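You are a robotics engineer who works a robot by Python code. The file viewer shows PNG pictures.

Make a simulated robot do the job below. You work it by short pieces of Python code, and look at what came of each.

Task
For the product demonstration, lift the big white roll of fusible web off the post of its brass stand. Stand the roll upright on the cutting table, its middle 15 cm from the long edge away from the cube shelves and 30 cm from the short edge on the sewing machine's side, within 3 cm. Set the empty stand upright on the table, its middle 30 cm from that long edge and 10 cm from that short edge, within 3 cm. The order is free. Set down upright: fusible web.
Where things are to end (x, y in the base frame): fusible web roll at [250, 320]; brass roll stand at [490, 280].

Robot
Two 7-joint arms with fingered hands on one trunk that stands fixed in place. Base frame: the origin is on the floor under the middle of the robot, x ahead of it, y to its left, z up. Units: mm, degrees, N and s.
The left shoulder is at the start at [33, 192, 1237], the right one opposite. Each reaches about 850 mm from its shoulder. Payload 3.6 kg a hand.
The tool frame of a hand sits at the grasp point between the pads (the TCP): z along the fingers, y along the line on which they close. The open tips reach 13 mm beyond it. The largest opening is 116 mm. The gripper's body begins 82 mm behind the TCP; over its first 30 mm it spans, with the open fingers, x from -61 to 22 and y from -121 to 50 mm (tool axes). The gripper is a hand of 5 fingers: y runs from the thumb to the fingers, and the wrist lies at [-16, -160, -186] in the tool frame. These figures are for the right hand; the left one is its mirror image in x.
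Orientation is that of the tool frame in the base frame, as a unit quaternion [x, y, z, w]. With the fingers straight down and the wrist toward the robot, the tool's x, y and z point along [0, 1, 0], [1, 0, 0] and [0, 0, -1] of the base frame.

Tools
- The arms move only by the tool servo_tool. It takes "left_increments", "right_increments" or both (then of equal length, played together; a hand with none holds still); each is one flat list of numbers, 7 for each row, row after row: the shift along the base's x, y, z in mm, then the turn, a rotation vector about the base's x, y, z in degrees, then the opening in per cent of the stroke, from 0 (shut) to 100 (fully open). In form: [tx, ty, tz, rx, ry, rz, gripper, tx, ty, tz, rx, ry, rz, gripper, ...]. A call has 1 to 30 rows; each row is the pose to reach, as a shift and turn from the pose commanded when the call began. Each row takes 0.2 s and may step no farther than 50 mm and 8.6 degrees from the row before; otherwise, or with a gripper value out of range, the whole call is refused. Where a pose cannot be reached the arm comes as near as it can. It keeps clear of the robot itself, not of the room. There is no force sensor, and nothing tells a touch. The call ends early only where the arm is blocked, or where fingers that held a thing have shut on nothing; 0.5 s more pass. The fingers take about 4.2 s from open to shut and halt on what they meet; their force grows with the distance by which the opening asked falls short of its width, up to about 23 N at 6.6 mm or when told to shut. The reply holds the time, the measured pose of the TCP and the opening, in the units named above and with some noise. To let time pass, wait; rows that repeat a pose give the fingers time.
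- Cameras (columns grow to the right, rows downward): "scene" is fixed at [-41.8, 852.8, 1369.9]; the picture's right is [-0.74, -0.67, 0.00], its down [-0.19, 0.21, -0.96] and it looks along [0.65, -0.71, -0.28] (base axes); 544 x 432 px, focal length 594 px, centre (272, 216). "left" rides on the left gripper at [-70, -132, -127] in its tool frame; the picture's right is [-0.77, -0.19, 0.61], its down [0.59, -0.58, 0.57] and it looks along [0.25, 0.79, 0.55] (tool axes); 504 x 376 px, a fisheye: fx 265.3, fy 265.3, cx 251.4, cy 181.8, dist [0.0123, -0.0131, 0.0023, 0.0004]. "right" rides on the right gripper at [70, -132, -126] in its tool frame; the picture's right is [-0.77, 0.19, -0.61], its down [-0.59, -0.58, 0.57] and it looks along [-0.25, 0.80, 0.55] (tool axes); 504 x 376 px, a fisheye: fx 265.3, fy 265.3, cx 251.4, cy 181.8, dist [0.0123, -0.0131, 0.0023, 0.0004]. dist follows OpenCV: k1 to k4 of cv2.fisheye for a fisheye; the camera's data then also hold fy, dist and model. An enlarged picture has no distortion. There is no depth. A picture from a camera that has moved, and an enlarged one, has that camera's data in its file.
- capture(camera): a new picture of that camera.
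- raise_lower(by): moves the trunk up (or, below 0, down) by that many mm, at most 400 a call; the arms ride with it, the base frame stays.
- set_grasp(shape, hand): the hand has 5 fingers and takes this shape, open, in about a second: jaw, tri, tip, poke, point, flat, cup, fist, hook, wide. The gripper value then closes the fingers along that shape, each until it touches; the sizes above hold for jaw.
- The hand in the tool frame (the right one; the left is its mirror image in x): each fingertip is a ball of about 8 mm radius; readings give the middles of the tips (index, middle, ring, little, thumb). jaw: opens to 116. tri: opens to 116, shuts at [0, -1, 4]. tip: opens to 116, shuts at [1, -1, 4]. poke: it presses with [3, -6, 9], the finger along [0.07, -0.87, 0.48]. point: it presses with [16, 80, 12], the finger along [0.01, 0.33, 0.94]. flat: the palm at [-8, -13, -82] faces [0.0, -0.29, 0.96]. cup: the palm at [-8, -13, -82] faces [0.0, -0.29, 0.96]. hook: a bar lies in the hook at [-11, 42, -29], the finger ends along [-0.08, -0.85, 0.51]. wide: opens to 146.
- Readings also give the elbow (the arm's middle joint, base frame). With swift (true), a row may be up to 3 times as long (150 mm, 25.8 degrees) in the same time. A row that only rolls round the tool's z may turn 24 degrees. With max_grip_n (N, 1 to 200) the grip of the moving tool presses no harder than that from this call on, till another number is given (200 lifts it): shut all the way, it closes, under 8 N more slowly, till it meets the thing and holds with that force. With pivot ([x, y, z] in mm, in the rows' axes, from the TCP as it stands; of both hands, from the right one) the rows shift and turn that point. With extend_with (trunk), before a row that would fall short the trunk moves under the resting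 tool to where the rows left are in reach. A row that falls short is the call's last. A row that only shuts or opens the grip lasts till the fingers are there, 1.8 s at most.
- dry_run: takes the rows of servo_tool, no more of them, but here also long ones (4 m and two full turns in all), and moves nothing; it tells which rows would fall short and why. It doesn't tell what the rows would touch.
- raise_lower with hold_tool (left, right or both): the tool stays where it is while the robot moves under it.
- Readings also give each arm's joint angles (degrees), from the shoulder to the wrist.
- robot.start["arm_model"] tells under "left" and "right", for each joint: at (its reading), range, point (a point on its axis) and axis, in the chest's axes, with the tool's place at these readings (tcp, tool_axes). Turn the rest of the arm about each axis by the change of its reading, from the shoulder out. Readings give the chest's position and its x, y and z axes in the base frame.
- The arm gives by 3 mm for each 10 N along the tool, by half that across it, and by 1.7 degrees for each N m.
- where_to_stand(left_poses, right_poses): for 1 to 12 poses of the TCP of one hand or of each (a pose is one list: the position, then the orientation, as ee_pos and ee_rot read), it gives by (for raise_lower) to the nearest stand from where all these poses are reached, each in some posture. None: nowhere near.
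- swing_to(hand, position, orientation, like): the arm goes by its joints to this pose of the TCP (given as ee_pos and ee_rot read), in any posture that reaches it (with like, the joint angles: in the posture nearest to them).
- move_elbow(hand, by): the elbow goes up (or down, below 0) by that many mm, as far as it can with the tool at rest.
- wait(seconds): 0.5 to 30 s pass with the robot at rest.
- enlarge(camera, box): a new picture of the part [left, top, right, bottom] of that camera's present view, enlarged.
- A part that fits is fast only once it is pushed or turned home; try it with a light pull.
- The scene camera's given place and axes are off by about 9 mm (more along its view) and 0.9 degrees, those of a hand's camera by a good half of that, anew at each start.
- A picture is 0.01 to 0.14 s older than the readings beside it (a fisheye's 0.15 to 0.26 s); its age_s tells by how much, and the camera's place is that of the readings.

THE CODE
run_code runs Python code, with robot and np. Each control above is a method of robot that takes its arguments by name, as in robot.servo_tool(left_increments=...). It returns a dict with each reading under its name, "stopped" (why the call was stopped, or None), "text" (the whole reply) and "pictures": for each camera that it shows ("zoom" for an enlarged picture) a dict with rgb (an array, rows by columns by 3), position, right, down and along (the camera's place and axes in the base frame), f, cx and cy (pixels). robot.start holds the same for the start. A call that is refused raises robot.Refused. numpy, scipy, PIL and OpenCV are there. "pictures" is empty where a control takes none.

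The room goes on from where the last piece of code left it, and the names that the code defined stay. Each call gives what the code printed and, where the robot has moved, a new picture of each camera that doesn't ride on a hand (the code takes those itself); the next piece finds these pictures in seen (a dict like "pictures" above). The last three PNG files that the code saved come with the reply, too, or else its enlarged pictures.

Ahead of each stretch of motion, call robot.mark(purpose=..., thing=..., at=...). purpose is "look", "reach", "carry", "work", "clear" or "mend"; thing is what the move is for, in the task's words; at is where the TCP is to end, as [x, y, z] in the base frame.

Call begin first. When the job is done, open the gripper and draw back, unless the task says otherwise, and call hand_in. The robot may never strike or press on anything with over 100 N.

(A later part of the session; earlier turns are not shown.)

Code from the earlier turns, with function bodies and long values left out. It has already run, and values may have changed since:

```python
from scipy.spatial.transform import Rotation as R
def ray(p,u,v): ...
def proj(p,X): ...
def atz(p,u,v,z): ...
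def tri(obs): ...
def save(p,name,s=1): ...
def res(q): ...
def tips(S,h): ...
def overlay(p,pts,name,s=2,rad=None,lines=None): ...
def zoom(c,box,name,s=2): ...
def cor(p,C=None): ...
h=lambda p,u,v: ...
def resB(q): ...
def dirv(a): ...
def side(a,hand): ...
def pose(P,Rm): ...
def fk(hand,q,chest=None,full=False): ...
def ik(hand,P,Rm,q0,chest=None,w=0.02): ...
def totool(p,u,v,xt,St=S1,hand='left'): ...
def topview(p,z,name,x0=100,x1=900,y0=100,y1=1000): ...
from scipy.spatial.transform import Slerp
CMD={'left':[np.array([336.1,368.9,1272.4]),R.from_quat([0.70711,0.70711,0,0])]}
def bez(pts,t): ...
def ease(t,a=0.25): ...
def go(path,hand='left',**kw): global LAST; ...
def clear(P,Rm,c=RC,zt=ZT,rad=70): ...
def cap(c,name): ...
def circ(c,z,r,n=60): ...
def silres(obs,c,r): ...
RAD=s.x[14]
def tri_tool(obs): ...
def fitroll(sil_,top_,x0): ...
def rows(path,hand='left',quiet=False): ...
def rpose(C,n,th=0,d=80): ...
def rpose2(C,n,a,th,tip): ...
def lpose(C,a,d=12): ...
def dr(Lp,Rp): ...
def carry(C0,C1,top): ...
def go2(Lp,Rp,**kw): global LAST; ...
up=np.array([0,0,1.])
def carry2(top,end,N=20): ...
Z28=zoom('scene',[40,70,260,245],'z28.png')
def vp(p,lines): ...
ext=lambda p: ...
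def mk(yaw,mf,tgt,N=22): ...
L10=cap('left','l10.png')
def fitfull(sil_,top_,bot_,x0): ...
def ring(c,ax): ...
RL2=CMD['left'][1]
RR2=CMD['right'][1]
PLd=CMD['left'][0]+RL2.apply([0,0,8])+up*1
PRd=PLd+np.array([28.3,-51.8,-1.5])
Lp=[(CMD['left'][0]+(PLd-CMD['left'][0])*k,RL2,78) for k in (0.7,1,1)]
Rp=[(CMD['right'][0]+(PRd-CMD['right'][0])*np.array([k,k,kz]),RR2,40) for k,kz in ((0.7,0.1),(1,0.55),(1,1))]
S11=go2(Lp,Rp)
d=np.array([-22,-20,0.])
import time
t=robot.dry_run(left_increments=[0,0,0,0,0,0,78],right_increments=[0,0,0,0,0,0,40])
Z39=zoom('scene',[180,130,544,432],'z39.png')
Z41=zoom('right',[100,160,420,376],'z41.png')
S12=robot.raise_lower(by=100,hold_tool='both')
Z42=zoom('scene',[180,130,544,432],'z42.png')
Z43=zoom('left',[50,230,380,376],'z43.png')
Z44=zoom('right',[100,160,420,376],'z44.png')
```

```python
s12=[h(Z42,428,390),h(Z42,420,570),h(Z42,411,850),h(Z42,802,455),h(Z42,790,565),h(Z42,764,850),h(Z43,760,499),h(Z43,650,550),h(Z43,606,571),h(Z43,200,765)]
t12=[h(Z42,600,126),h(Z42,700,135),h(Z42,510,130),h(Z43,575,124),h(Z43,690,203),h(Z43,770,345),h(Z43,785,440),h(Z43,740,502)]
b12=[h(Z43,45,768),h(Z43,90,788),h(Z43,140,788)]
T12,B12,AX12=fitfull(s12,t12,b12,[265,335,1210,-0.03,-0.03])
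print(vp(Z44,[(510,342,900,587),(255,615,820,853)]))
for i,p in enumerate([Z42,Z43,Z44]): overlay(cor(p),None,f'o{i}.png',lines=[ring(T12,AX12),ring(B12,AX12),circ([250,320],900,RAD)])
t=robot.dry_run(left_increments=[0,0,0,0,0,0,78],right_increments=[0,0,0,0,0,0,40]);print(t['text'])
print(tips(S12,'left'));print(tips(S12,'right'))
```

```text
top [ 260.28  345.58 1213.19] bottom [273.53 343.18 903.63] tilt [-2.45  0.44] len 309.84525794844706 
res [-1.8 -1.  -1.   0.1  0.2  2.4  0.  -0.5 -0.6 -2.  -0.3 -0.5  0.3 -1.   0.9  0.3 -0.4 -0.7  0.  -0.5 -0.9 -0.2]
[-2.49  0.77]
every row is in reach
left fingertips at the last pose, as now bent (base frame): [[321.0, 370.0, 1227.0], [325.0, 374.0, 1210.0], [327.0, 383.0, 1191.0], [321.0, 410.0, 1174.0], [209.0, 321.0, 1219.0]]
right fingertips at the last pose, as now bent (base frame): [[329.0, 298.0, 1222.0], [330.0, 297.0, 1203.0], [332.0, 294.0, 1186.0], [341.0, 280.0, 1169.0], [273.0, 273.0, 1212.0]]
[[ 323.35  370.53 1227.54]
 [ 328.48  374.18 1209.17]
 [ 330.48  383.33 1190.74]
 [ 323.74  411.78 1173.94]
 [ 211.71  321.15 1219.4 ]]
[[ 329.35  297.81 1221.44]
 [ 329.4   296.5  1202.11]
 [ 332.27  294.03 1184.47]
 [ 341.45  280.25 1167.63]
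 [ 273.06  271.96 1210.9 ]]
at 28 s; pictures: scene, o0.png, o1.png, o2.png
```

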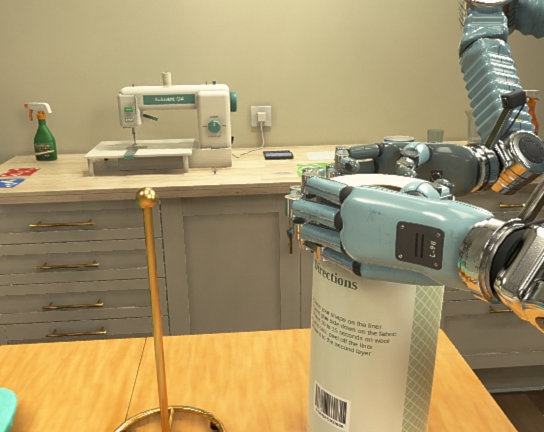

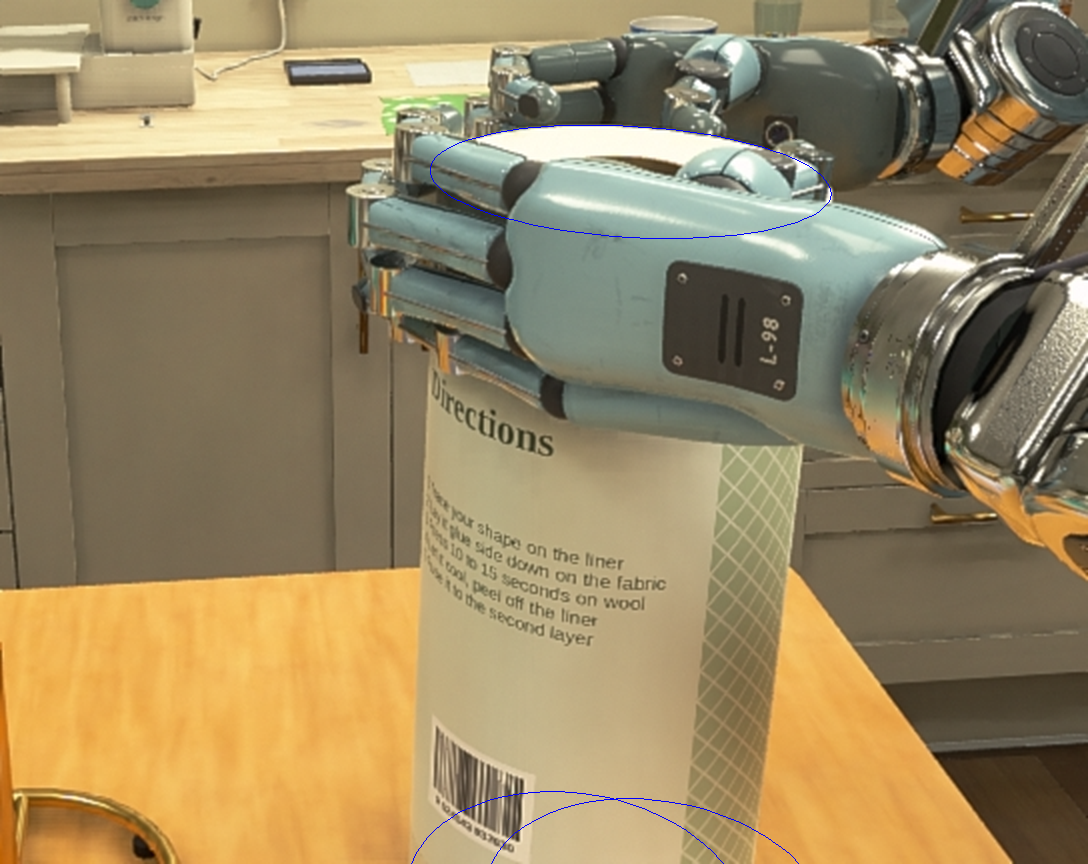

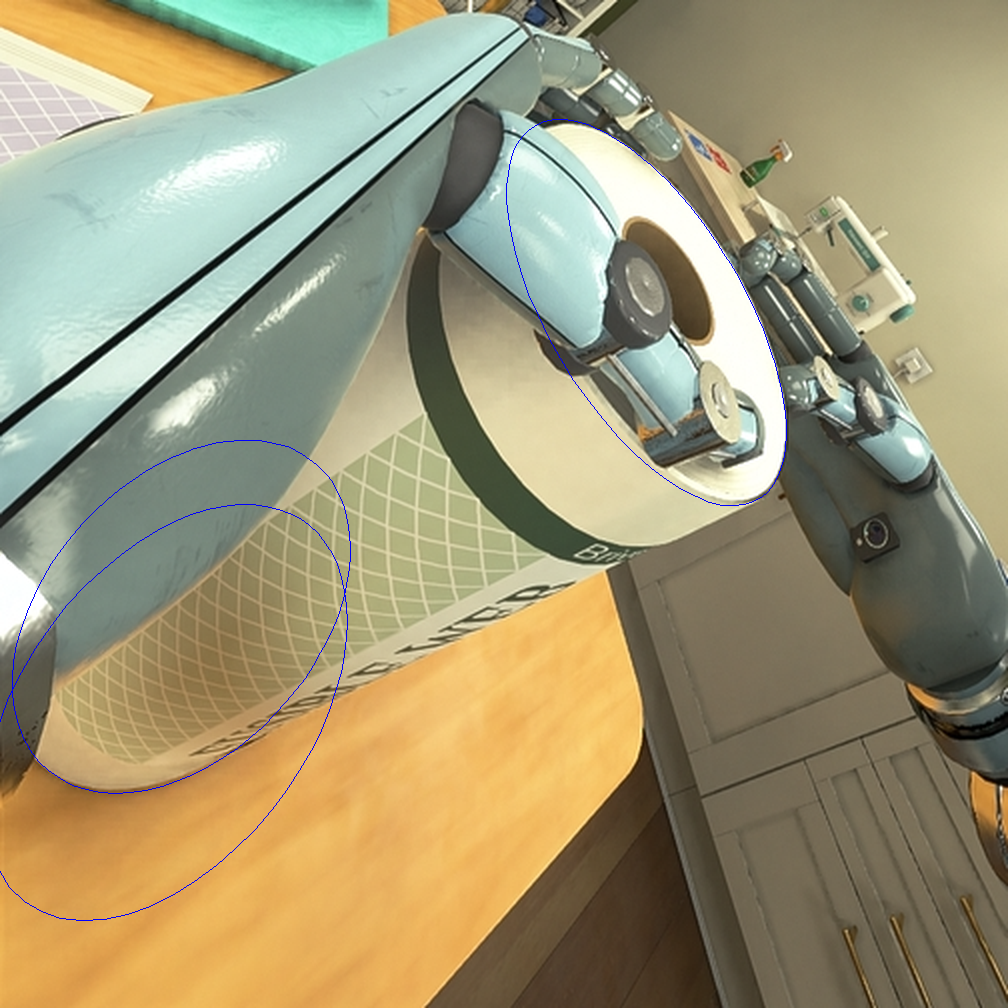

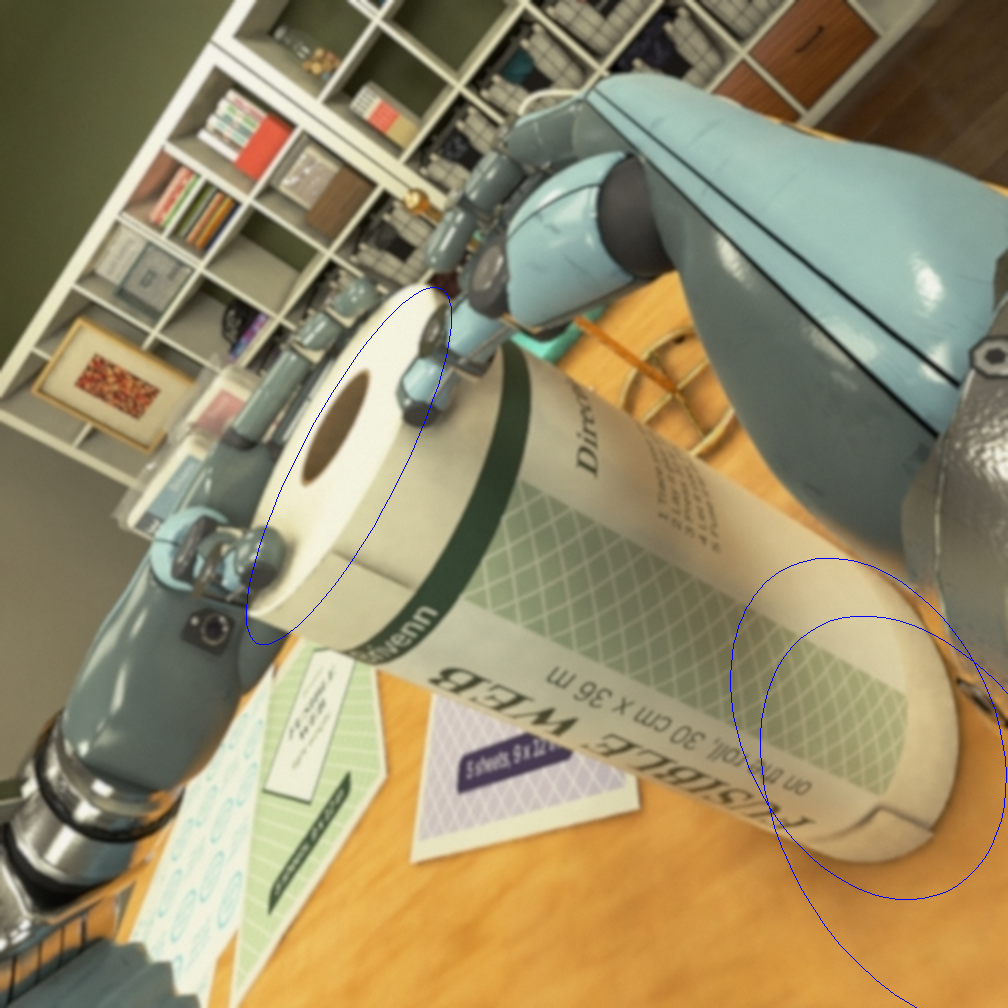

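```python
def getcmd(hand,St,t):
    tp=np.array(t[hand+' fingertips at the last pose, as now bent (base frame)'])
    return [np.array(St[hand+'_ee_pos'])+(tp-tips(St,hand)).mean(0),R.from_quat(St[hand+'_ee_rot'])]
for hand in ('left','right'): CMD[hand]=getcmd(hand,S12,t);print(CMD[hand][0],CMD[hand][1].apply([0,0,1]))
C=np.array([273.5,343,1155])
RL=side(-65,'left');RR=side(116,'right');zl=RL.apply([0,0,1]);zr=RR.apply([0,0,1])
PL3=C-RL.apply([0,6,26]);PR3=C+[0,0,-8]-RR.apply([0,2,85])
Lp=[];Rp=[]
for k,kz in [(0.15,-0.03),(0.6,-0.03),(1,0.08),(1,0.35),(1,0.68),(1,0.92),(1,1)]:
    for hand,P,Rm,g,lst in (('left',PL3,RL,100,Lp),('right',PR3,RR,40,Rp)):
        P0_,R0_=CMD[hand];kk=k if hand=='left' else min(1,k+0.25)
        lst.append((P0_+(P-P0_)*np.array([kk,kk,kz if hand=='left' else max(0,kz)]),Slerp([0,1],R.concatenate([R0_,Rm]))(k),g))
d=np.array([-27,-25,-5]);t_=dr(Lp+[(PL3+zl*24,RL,78),(PL3+zl*24+d,RL,78)],Rp+[(PR3+zr*24,RR,40),(PR3+zr*24+d,RR,40)]);print(t_)
assert t_.startswith('every row')
robot.mark(purpose='mend',thing='fusible web roll',at=[float(v) for v in PL3])
S13=go2(Lp,Rp)
Z45=zoom('scene',[180,130,544,432],'z45.png');Z46=zoom('left',[50,230,380,376],'z46.png');Z47=zoom('right',[100,160,420,376],'z47.png')
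```

```text
[ 263.35  349.61 1218.64] [ 0.41 -0.91 -0.01]
[ 303.19  281.09 1212.69] [-0.41  0.91  0.02]
every row is in reach
rows 7 max step [21.   0.4]
rows 7 max step [21.7  0.9]
stopped None
t: 29.9
left_ee_pos: [256.9, 364.1, 1154.9]
left_ee_rot: [0.384, 0.594, -0.381, 0.596]
left_opening: 146.0
left_shape: wide
left_fingertips: [[-9.0, 81.2, -5.5], [10.2, 80.7, -4.8], [28.9, 80.3, -9.8], [44.4, 76.6, -31.0], [0.4, -80.2, -4.6]]
left_joint angles: [-9.9, -2.5, 77.8, 122.7, 102.6, -92.2, 27.8]
left_elbow: [-29.8, 205.9, 1028.4]
right_ee_pos: [308.3, 266.2, 1147.3]
right_ee_rot: [0.375, 0.599, 0.378, -0.598]
right_opening: 44.9
right_shape: jaw
right_fingertips: [[9.6, 30.8, 4.9], [-9.7, 30.2, 3.4], [-27.3, 31.7, -0.3], [-43.9, 34.3, -16.9], [-0.5, -30.9, 5.0]]
right_joint angles: [93.8, 12.6, -122.5, 115.6, -45.2, -71.6, -132.7]
right_elbow: [353.7, -135.5, 1340.4]
left joints allow a turn about the tool's z of: [90.0, -150.0]
right joints allow a turn about the tool's z of: [150.0, -90.0]
trunk travel left (down, up): [-529.0, 233.0]
chest position: [6.4, -0.8, 1337.7]
chest axes: [[0.9998, 0.0, -0.0212], [0.0, 1.0, -0.0001], [0.0212, 0.0001, 0.9998]]
left err base [-0.17  0.07 -0.1 ] tool [ 0.1  -0.13 -0.14] rot tool [ 0.47 -0.01  0.29]
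right err base [-0.66  0.47  0.3 ] tool [ 0.3  -0.39  0.72] rot tool [-0.35  0.06 -0.25]
at 30 s; pictures: scene, z45.png, z46.png, z47.png
```

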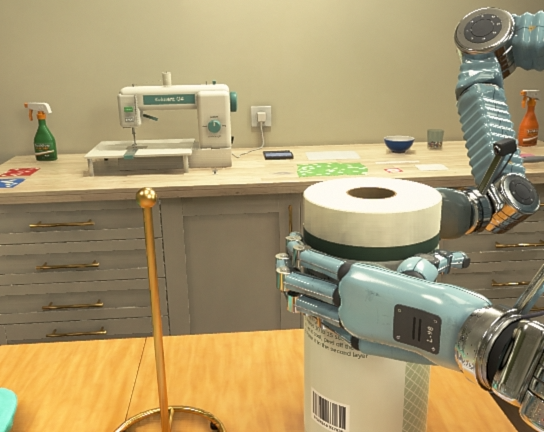

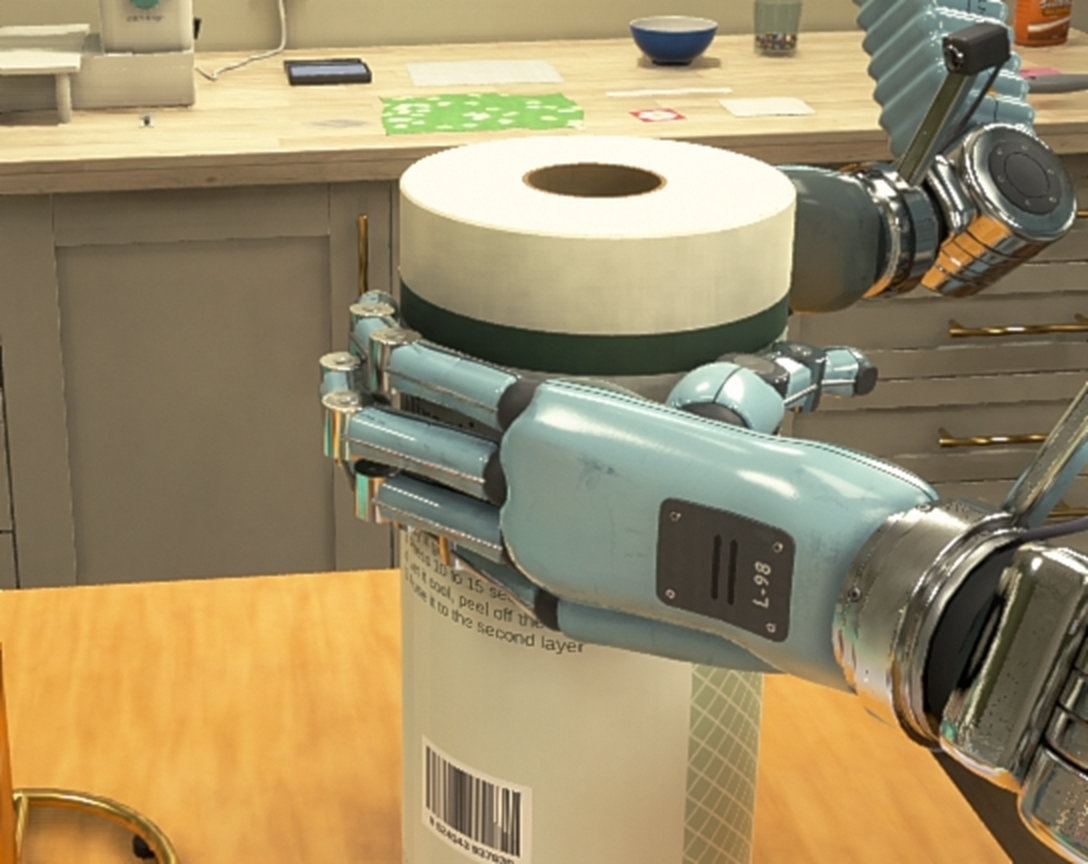

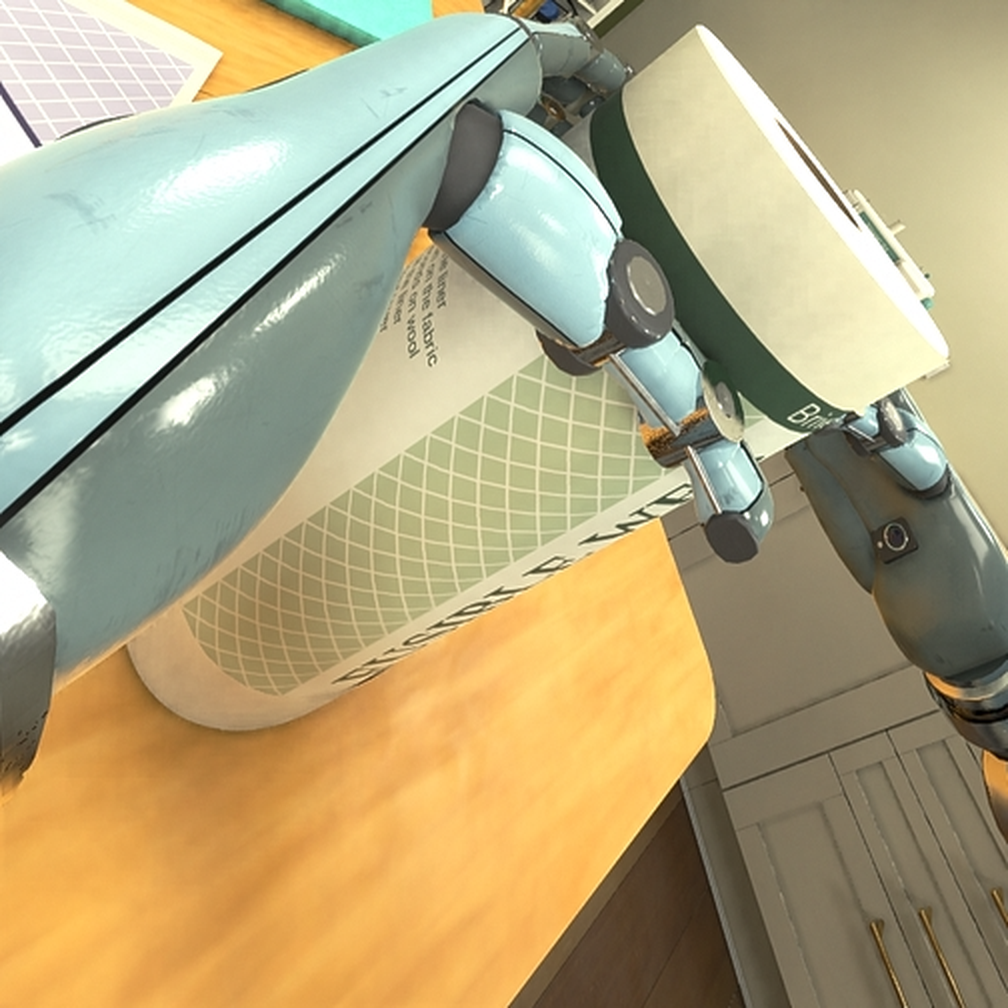

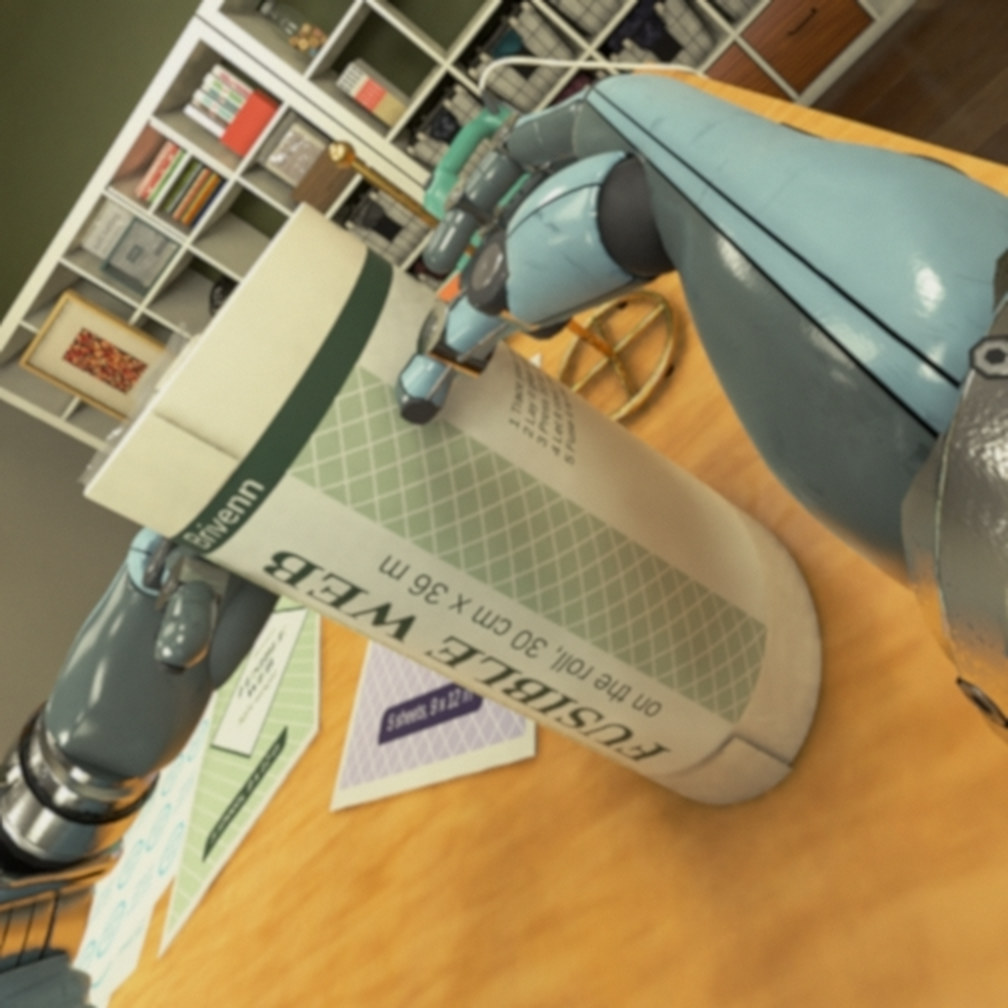

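```python
T13,B13,AX13=fitfull([h(Z45,400,185),h(Z45,400,570),h(Z45,402,850),h(Z45,795,195),h(Z45,788,320),h(Z45,753,850),h(Z46,943,365),h(Z46,850,412),h(Z46,660,518),h(Z46,330,702),h(Z46,692,28),h(Z46,628,82)],
 [h(Z45,600,136),h(Z45,600,238),h(Z45,400,183),h(Z45,795,192),h(Z46,702,26),h(Z46,948,358)],[h(Z46,135,675),h(Z46,180,718),h(Z46,240,729)],[273,343,1210,0,0])
print([atz(cor(Z46),u/2,v/2,900) for u,v in [(680,775),(475,1003),(660,520),(708,670)]])
sl_=[6,13,19,23,26,26];sr=[4,10,16,21,24,24]
Lp=[(PL3+zl*s+RL.apply([0,-2,0])*s/26,RL,100 if i<5 else 78) for i,s in enumerate(sl_)];Rp=[(PR3+zr*s,RR,40) for s in sr]
robot.mark(purpose='mend',thing='fusible web roll',at=[float(v) for v in Lp[-1][0]])
S14=go2(Lp,Rp)
Z48=zoom('scene',[180,130,544,432],'z48.png');Z49=zoom('left',[50,230,380,376],'z49.png');Z50=zoom('right',[100,160,420,376],'z50.png')
```

```text
top [ 271.32  349.95 1210.63] bottom [271.76 349.02 900.74] tilt [-0.08  0.17] len 309.89753401732736 
res [-0.7  0.1 -0.1  0.   0.4  0.5 -0.5 -1.3 -0.8  0.4 -0.2 -0.4 -0.3  0.3 -0.7 -0.  -0.1 -0.6  0.3 -0.2 -0.9 -0.1]
[array([300.26,  49.31, 900.  ]), array([188.66, 173.17, 900.  ]), array([443.61,  89.66, 900.  ]), array([368.38,  20.04, 900.  ])]
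rows 6 max step [7. 0.]
rows 6 max step [6. 0.]
stopped None
t: 31.6
left_ee_pos: [261.6, 348.7, 1155.1]
left_ee_rot: [0.381, 0.601, -0.374, 0.595]
left_opening: 144.8
left_shape: wide
left_fingertips: [[-8.8, 80.4, -4.4], [10.2, 80.7, -4.8], [27.6, 79.9, -9.0], [44.6, 78.7, -34.0], [0.4, -80.2, -4.6]]
left_joint angles: [-17.5, -3.4, 68.9, 126.6, 103.7, -82.9, 26.1]
left_elbow: [-67.8, 198.3, 1034.9]
right_ee_pos: [302.1, 284.2, 1146.4]
right_ee_rot: [-0.379, -0.597, -0.38, 0.597]
right_opening: 46.5
right_shape: jaw
right_fingertips: [[9.1, 30.5, 4.6], [-9.7, 30.2, 3.4], [-27.3, 31.7, -0.3], [-43.9, 34.3, -16.9], [0.2, -32.1, 5.2]]
right_joint angles: [90.7, 11.6, -118.5, 114.1, -43.3, -69.3, -137.2]
right_elbow: [353.4, -136.5, 1322.4]
left joints allow a turn about the tool's z of: [100.0, -160.0]
right joints allow a turn about the tool's z of: [150.0, -90.0]
trunk travel left (down, up): [-529.0, 233.0]
chest position: [6.5, 0.6, 1337.0]
chest axes: [[0.9998, 0.0003, -0.0206], [-0.0003, 1.0, -0.0008], [0.0206, 0.0008, 0.9998]]
left err base [-4.65  9.08  0.1 ] tool [ -0.1   -0.38 -10.2 ] rot tool [-0.47  0.71  0.22]
right err base [ 3.66 -3.1  -0.6 ] tool [-0.6   1.93 -4.39] rot tool [-0.89  0.04 -0.07]
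at 32 s; pictures: scene, z48.png, z49.png, z50.png
```

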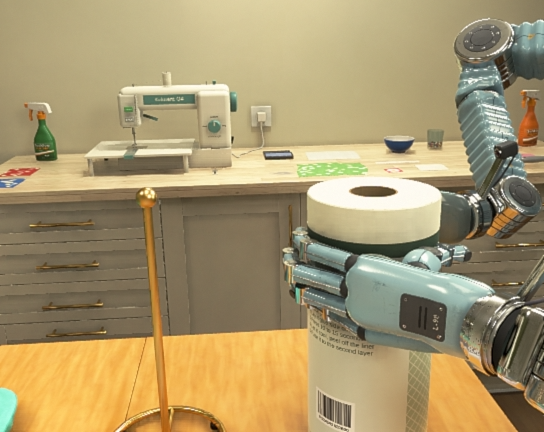

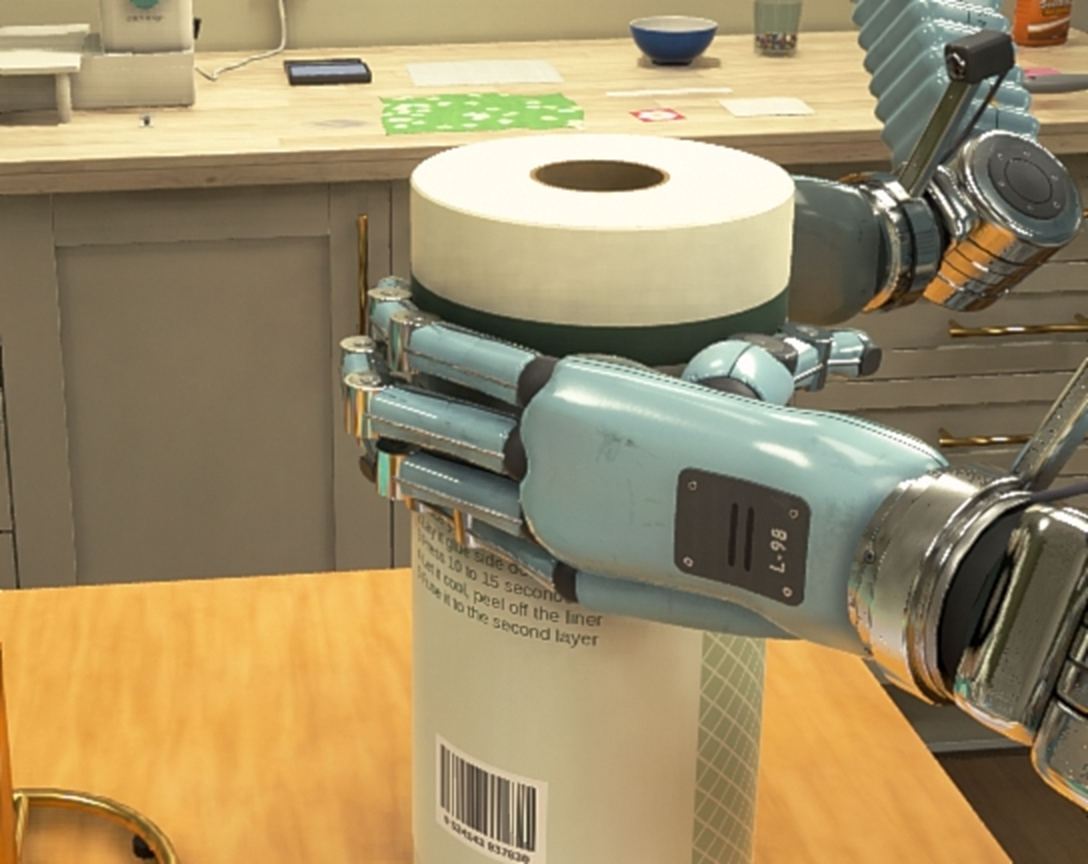

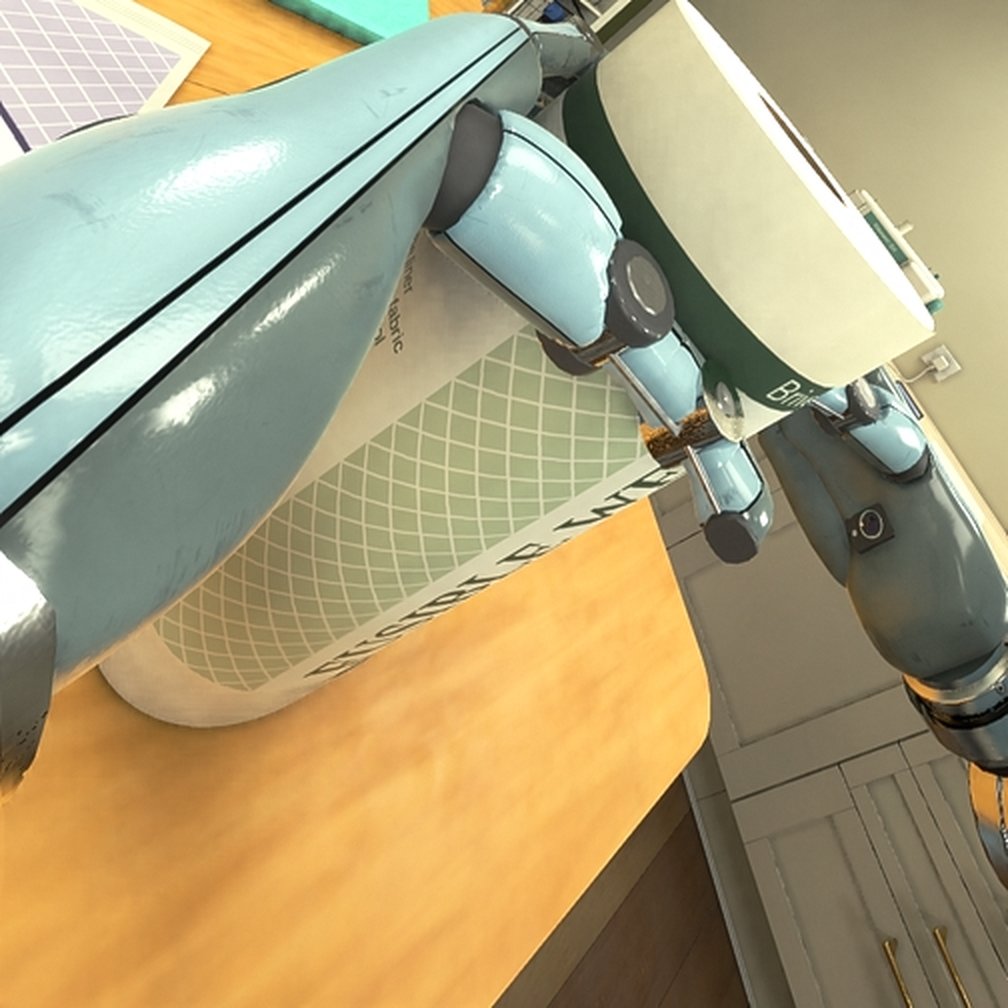

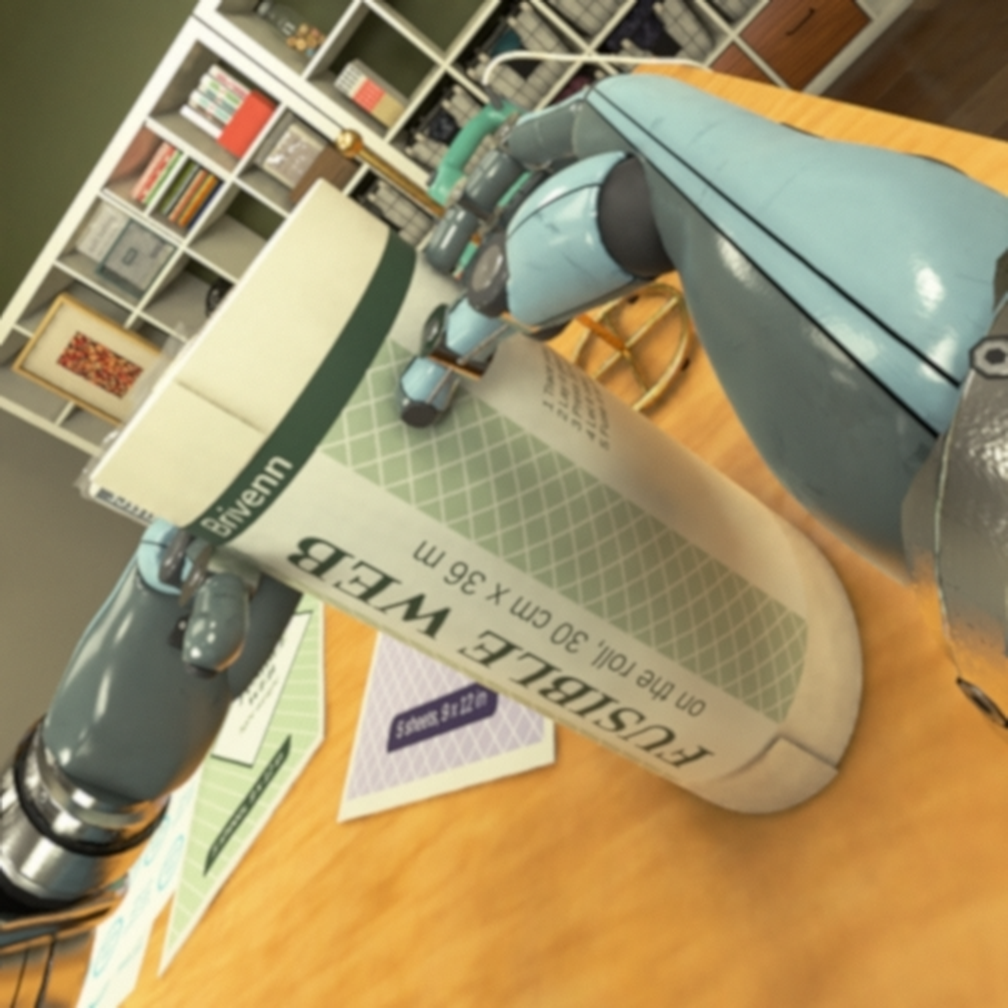

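```python
PLe=CMD['left'][0].copy();PRe=CMD['right'][0]+zr*2.5
sh=np.array([-23.5,-22.5,0])
prof=[(0,5),(0.08,13),(0.35,17),(0.68,17),(0.93,13),(1,7),(1,2),(1,-1)]
Lp=[(PLe+sh*k+up*z,RL,78) for k,z in prof];Rp=[(PRe+sh*k+up*z,RR,40) for k,z in prof]
t_=dr(Lp,Rp);print(t_);assert t_.startswith('every row')
robot.mark(purpose='carry',thing='fusible web roll',at=[float(v) for v in Lp[-1][0]])
S15=go2(Lp,Rp)
Z51=zoom('scene',[180,130,544,432],'z51.png');Z52=zoom('left',[50,230,380,376],'z52.png');Z53=zoom('right',[100,160,420,376],'z53.png')
```

```text
every row is in reach
rows 8 max step [10.7  0. ]
rows 8 max step [10.7  0. ]
stopped None
t: 33.7
left_ee_pos: [236.7, 319.9, 1158.2]
left_ee_rot: [0.389, 0.599, -0.373, 0.593]
left_opening: 145.9
left_shape: wide
left_fingertips: [[-8.8, 81.6, -5.0], [10.9, 79.4, -5.1], [27.6, 78.8, -8.7], [44.6, 78.7, -34.0], [-2.3, -80.7, -4.2]]
left_joint angles: [-32.4, -2.6, 58.0, 130.6, 111.8, -72.0, 20.0]
left_elbow: [-140.1, 192.6, 1067.1]
right_ee_pos: [277.3, 258.0, 1147.7]
right_ee_rot: [-0.374, -0.597, -0.381, 0.599]
right_opening: 46.9
right_shape: jaw
right_fingertips: [[9.0, 30.1, 3.8], [-9.7, 30.2, 3.4], [-27.3, 31.7, -0.3], [-43.9, 34.3, -16.9], [3.1, -33.6, 4.6]]
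right_joint angles: [89.7, 12.8, -120.6, 120.0, -45.2, -73.7, -139.9]
right_elbow: [356.0, -145.3, 1318.8]
left joints allow a turn about the tool's z of: [110.0, -180.0]
right joints allow a turn about the tool's z of: [170.0, -110.0]
trunk travel left (down, up): [-529.0, 233.0]
chest position: [5.7, -1.9, 1336.9]
chest axes: [[0.9998, 0.0002, -0.0198], [-0.0002, 1.0, 0.0017], [0.0198, -0.0017, 0.9998]]
left err base [-6.05  2.78  4.2 ] tool [-4.2  -4.31 -5.08] rot tool [0.18 1.11 0.83]
right err base [ 3.45 -9.04  1.7 ] tool [ 1.7  -0.86 -9.64] rot tool [-0.53  0.44 -0.4 ]
at 34 s; pictures: scene, z51.png, z52.png, z53.png
```

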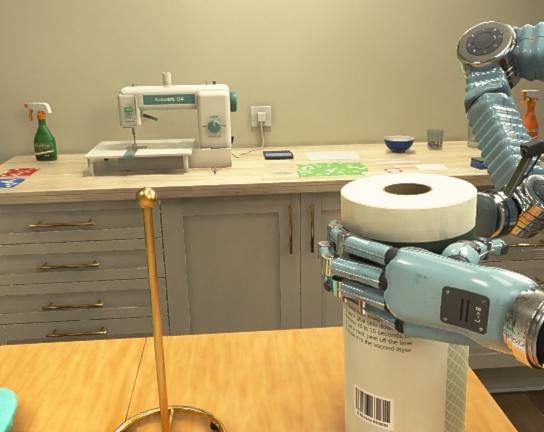

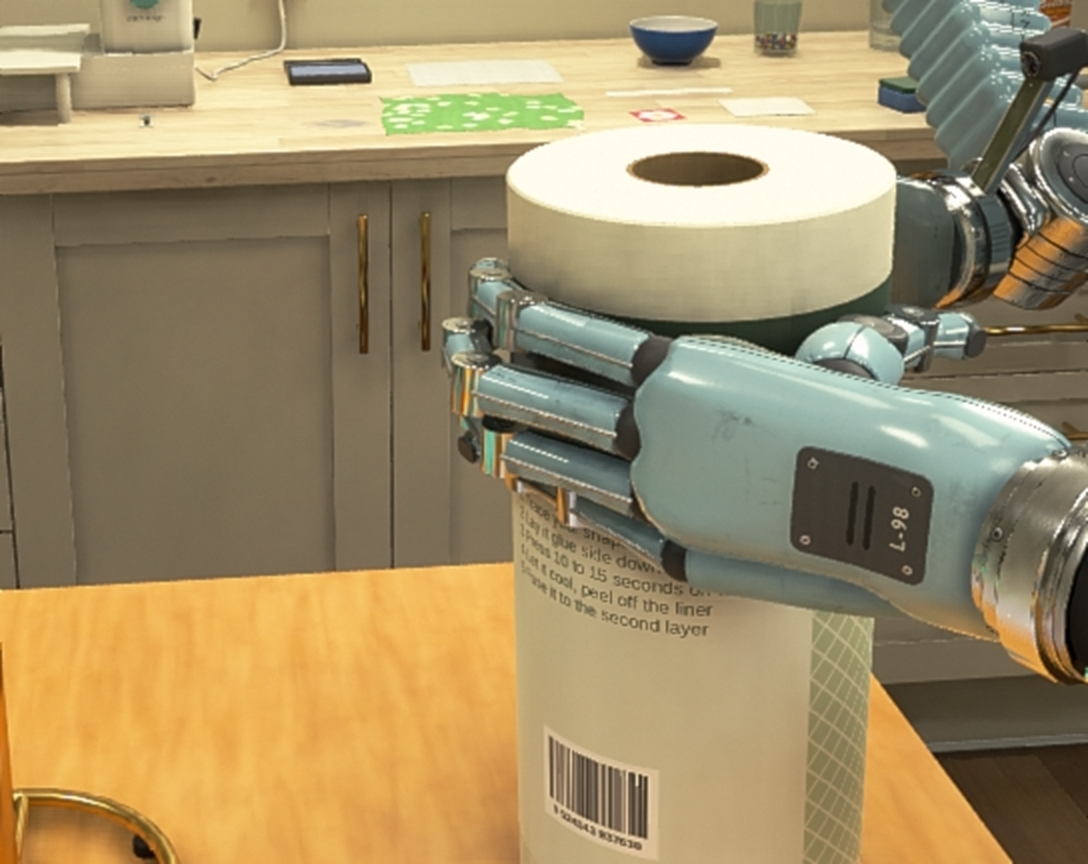

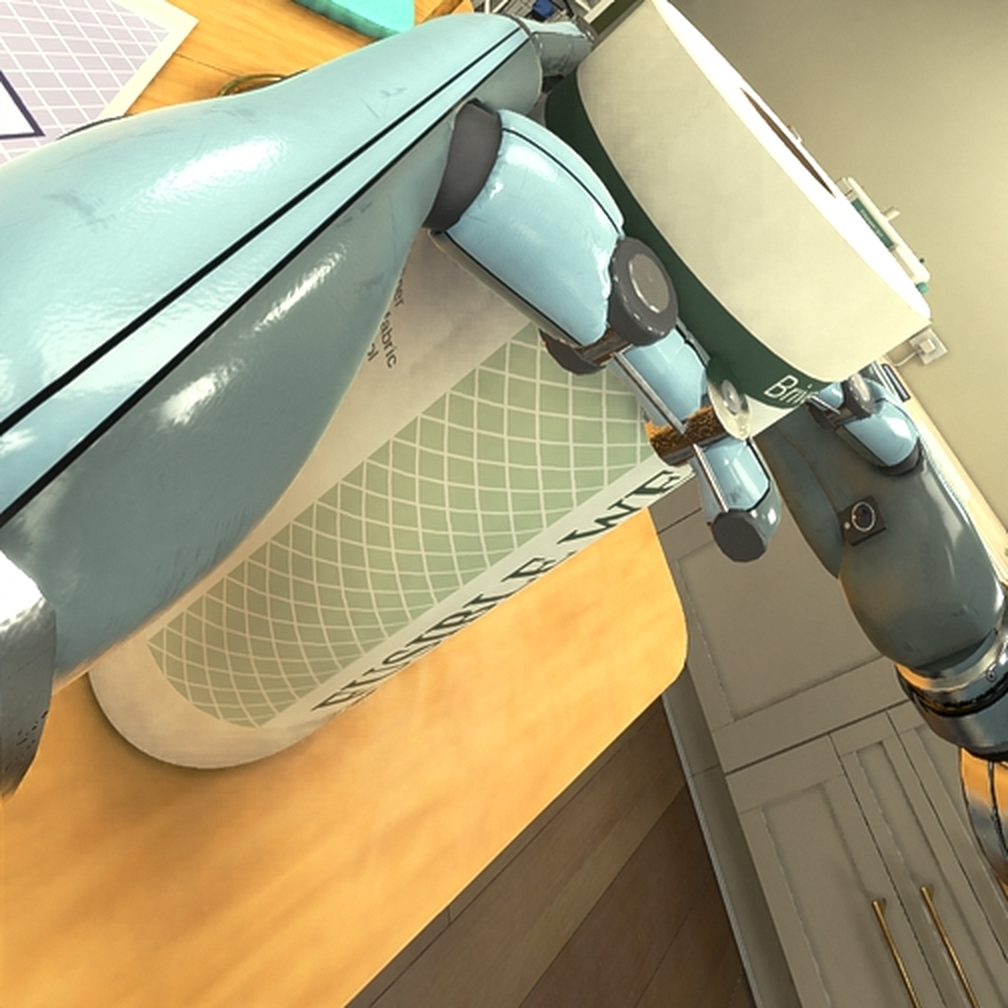

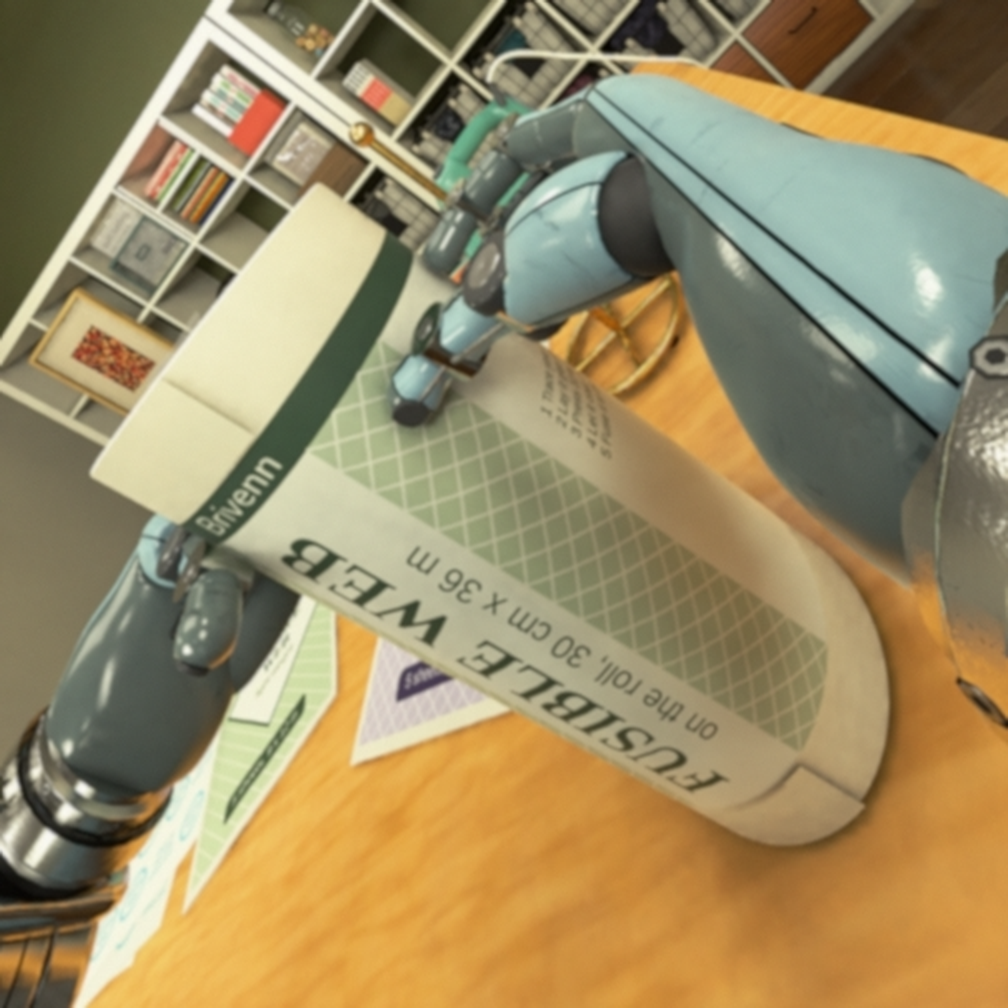

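```python
T15,B15,AX15=fitfull([h(Z51,507,178),h(Z51,513,560),h(Z51,521,850),h(Z51,895,180),h(Z51,891,280),h(Z51,864,850),h(Z52,926,328),h(Z52,835,382),h(Z52,648,510),h(Z52,320,732),h(Z52,640,3),h(Z52,585,56)],
 [h(Z51,720,125),h(Z51,700,224),h(Z51,507,176),h(Z51,895,176),h(Z52,931,320)],[h(Z52,100,712),h(Z52,150,757),h(Z52,220,769)],[250,318,1210,0,0])
print(tri([(cor(Z28),525/2,630/2),(cor(L10),376/2,190/2)]),tri([(cor(Z28),525/2,630/2),(Z47,341/2,155/2)]))
KN=np.array([452.2,493.9,1208.])
def topo(psi): y=dirv(psi);z=np.array([0,0,-1.]);return R.from_matrix(np.c_[np.cross(y,z),y,z])
CH=(np.array(S15['chest position']),np.array(S15['chest axes']))
ROLL=B15[:2]
def armclear(q,hand='left'):
    J=fk(hand,q,CH,True)[2];P=fk(hand,q,CH)[0]
    W=np.r_[np.linspace(J[1],J[3],8),np.linspace(J[3],J[5],8),np.linspace(J[5],J[6],3)]
    dr_=np.hypot(*(W[:,:2]-ROLL).T)-70;dz=W[:,2]-1210
    d=np.where((dr_>0)&(dz>0),np.hypot(dr_,dz),np.maximum(dr_,dz))-58
    return round(d.min()),J[3].round()
RT=topo(-5);PK=KN+[0,0,-16]
PL0=CMD['left'][0].copy();PR0=CMD['right'][0].copy()
sL=Slerp([0,1],R.concatenate([RL,RT]))
Lp=[];Rp=[]
for s,z in [(7,2),(19,5),(36,14)]: Lp.append((PL0-zl*s+up*z,RL,100))
A0=Lp[-1][0];N=17
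for i in range(1,N+1):
    u=i/N;t=u*1.15 if u<0.74 else 1-(1-u)**2*2.205
    Lp.append((bez([A0,A0-zl*70+up*70,[300,494,1330],[KN[0],KN[1],1320],KN+[0,0,38]],t),sL(ease(min(1,i/(N-1)),.2)),100 if i<5 else max(36,100-(i-4)*5)))
for i in range(1,len(Lp)+1): Rp.append((PR0-zr*[8,20,36,55,74,89,97,100][min(i,8)-1],RR,40))
q=np.array(S15['left_joint angles'])
for P,Rm,g in Lp:
    q,e=ik('left',P,Rm,q,CH);print(P.round(),g,clear(P,Rm,ROLL,1210)[0],clear(P,Rm,KN[:2],1219,11)[0],q.round(),round(e,1),*armclear(q))
print(dr(Lp,Rp));rows(Lp,'left');rows(Rp,'right')
for psi in [-5,-20,-35]:
    qq,e=ik('left',np.array([491,283,1192.]),topo(psi),ik('left',PK,RT,q,CH)[0],CH);print(psi,qq.round(),e,*armclear(qq))
```

```text
top [ 247.83  321.42 1212.1 ] bottom [241.2  310.06 902.69] tilt [1.23 2.1 ] len 309.69303113785713 
res [-3.3 -1.8 -2.  -0.3 -0.  -0.1 -0.5 -1.8 -1.   0.4 -0.   0.2 -0.6 -1.3 -3.3 -0.3 -0.9  0.1 -0.7 -0.9 -0.3]
(array([ 449.57,  495.74, 1207.61]), [np.float64(1.2186895666274784), np.float64(1.218689566627816)]) (array([ 447.53,  497.43, 1210.92]), [np.float64(1.3176525834165278), np.float64(1.3176525834169233)])
[ 240.  323. 1156.] 100 -8.0 171.8 [-35.  -0.  55. 129. 114. -68.  19.] 0.0 71 [-152.  198. 1075.]
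[ 235.  334. 1159.] 100 -2.0 168.7 [-34.   0.  58. 128. 115. -71.  20.] 0.0 81 [-148.  204. 1073.]
[ 228.  350. 1168.] 100 8.7 165.5 [-32.   2.  62. 127. 115. -74.  22.] 0.0 95 [-141.  214. 1069.]
[ 223.  367. 1187.] 100 18.2 160.2 [-29.   5.  67. 126. 116. -76.  26.] 0.0 109 [-132.  235. 1067.]
[ 225.  385. 1207.] 100 23.6 150.2 [-27.  11.  71. 124. 116. -78.  29.] 0.0 120 [-124.  267. 1070.]
[ 233.  403. 1226.] 100 30.4 135.8 [-26.  18.  73. 122. 115. -79.  30.] 0.0 129 [-117.  307. 1081.]
[ 246.  419. 1244.] 100 42.5 118.0 [-25.  27.  73. 120. 114. -79.  29.] 0.0 140 [-110.  349. 1101.]
[ 264.  435. 1261.] 95 56.9 100.3 [-25.  36.  72. 116. 113. -79.  27.] 0.0 149 [ -99.  387. 1125.]
[ 285.  448. 1275.] 90 72.0 85.2 [-24.  44.  71. 112. 111. -79.  24.] 0.0 146 [ -85.  420. 1152.]
[ 308.  461. 1286.] 85 87.2 74.8 [-23.  51.  68. 108. 109. -78.  21.] 0.0 142 [ -69.  446. 1181.]
[ 333.  471. 1293.] 80 102.2 70.3 [-21.  58.  65. 104. 107. -78.  17.] 0.0 139 [ -51.  467. 1209.]
[ 358.  479. 1298.] 75 116.5 71.4 [-19.  65.  61. 101. 105. -77.  13.] 0.0 136 [ -33.  482. 1237.]
[ 383.  485. 1298.] 70 129.7 74.7 [-17.  71.  56.  98. 103. -75.   9.] 0.0 134 [ -15.  492. 1261.]
[ 405.  489. 1295.] 65 141.2 78.3 [-15.  76.  51.  95. 101. -73.   5.] 0.0 133 [   0.  498. 1283.]
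[ 425.  492. 1287.] 60 150.2 79.0 [-12.  80.  45.  94.  99. -71.   2.] 0.0 132 [  14.  501. 1301.]
[ 440.  493. 1276.] 55 156.2 78.4 [-10.  83.  40.  94.  96. -69.  -1.] 0.0 132 [  23.  503. 1314.]
[ 448.  494. 1264.] 50 158.5 76.0 [ -9.  84.  36.  95.  93. -67.  -2.] 0.0 132 [  28.  503. 1321.]
[ 451.  494. 1255.] 45 158.5 70.1 [ -9.  85.  34.  96.  91. -66.  -3.] 0.0 132 [  29.  503. 1323.]
[ 452.  494. 1248.] 40 157.6 65.5 [ -9.  84.  33.  97.  90. -66.  -3.] 0.0 132 [  29.  503. 1321.]
[ 452.  494. 1246.] 36 157.0 64.0 [ -9.  84.  33.  97.  90. -65.  -3.] 0.0 131 [  28.  503. 1320.]
every row is in reach
rows 20 max step [28.6  7.3]
rows 20 max step [19.  0.]
-5 [ 24.  81.  -9. 126.  60. -67.  43.] 0.011476904680757422 76 [ 116.  491. 1308.]
-20 [ 19.  80.  -3. 119.  75. -60.  18.] 0.00441937650894096 77 [ 105.  492. 1298.]
-35 [ 20.  76.  -2. 110.  91. -62.  -8.] 0.0012999948061385965 73 [ 115.  487. 1282.]
at 34 s; pictures: scene
```

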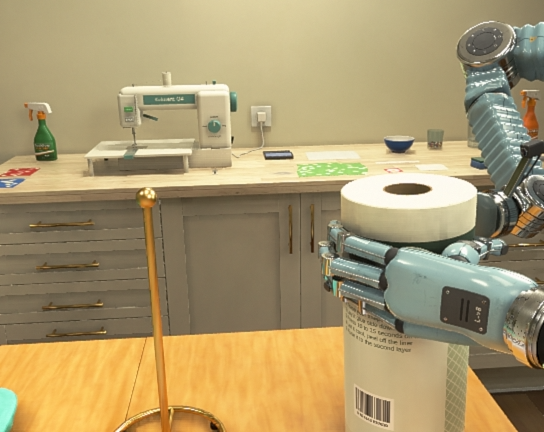

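```python
robot.mark(purpose='clear',thing='fusible web roll',at=[float(v) for v in Lp[6][0]])
Rp=[(PR0-zr*s,RR,40) for s in [8,20,38,60,80,94,100]]
S16=go2(Lp[:7],Rp)
assert S16['stopped'] is None and S16['left_elbow'][2]>1020
robot.mark(purpose='reach',thing='brass roll stand',at=[float(v) for v in PK])
S17=go(Lp[7:])
Z54=zoom('scene',[60,90,260,250],'z54.png');Z55=zoom('left',[200,130,380,310],'z55.png');L17=cap('left','l17.png')
```

```text
rows 7 max step [27.9  7.3]
rows 7 max step [22.  0.]
stopped None
t: 35.7
left_ee_pos: [246.2, 418.4, 1244.8]
left_ee_rot: [0.476, 0.643, -0.324, 0.505]
left_opening: 145.8
left_shape: wide
left_fingertips: [[-8.8, 81.6, -5.0], [9.7, 80.3, -4.8], [27.6, 81.1, -9.6], [43.8, 77.2, -31.7], [-0.3, -80.3, -2.9]]
left_joint angles: [-33.3, 29.7, 68.8, 119.8, 119.9, -71.2, 24.9]
left_elbow: [-142.5, 356.6, 1126.0]
right_ee_pos: [317.0, 176.4, 1146.3]
right_ee_rot: [0.375, 0.599, 0.378, -0.598]
right_opening: 44.5
right_shape: jaw
right_fingertips: [[9.0, 30.1, 3.8], [-9.5, 29.7, 5.2], [-27.3, 31.7, -0.3], [-43.9, 34.3, -16.9], [0.1, -30.4, 5.4]]
right_joint angles: [90.9, 27.5, -128.8, 124.7, -58.2, -70.7, -131.6]
right_elbow: [358.1, -223.0, 1345.8]
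left joints allow a turn about the tool's z of: [100.0, -140.0]
right joints allow a turn about the tool's z of: [180.0, -110.0]
trunk travel left (down, up): [-529.0, 233.0]
chest position: [6.9, -1.8, 1335.2]
chest axes: [[0.9998, -0.0001, -0.0211], [0.0001, 1.0, -0.0001], [0.0211, 0.0001, 0.9998]]
left err base [-0.04 -0.82  0.33] tool [-0.55 -0.29  0.62] rot tool [ 0.28 -0.35  0.04]
right err base [-0.68 -0.76  0.3 ] tool [ 0.3  -0.95 -0.39] rot tool [-0.35  0.06 -0.25]
rows 13 max step [28.6  7.3]
stopped None
t: 38.9
left_ee_pos: [451.1, 493.6, 1245.6]
left_ee_rot: [0.738, 0.674, -0.002, -0.001]
left_opening: 53.2
left_shape: wide
left_fingertips: [[-8.4, 34.2, 3.8], [10.2, 35.8, 3.7], [27.3, 35.3, 0.0], [43.3, 38.3, -16.5], [-0.4, -34.0, 5.4]]
left_joint angles: [-14.9, 87.8, 34.4, 97.2, 93.6, -61.3, -3.4]
left_elbow: [23.7, 507.0, 1340.2]
left joints allow a turn about the tool's z of: [60.0, -110.0]
trunk travel left (down, up): [-529.0, 233.0]
chest position: [7.5, 0.6, 1336.8]
chest axes: [[0.9998, 0.0001, -0.0212], [-0.0001, 1.0, -0.0003], [0.0212, 0.0003, 0.9998]]
err [-1.1 -0.3 -0.4] [-0.07  0.25 -0.19]
at 39 s; pictures: scene, z54.png, z55.png, l17.png
```

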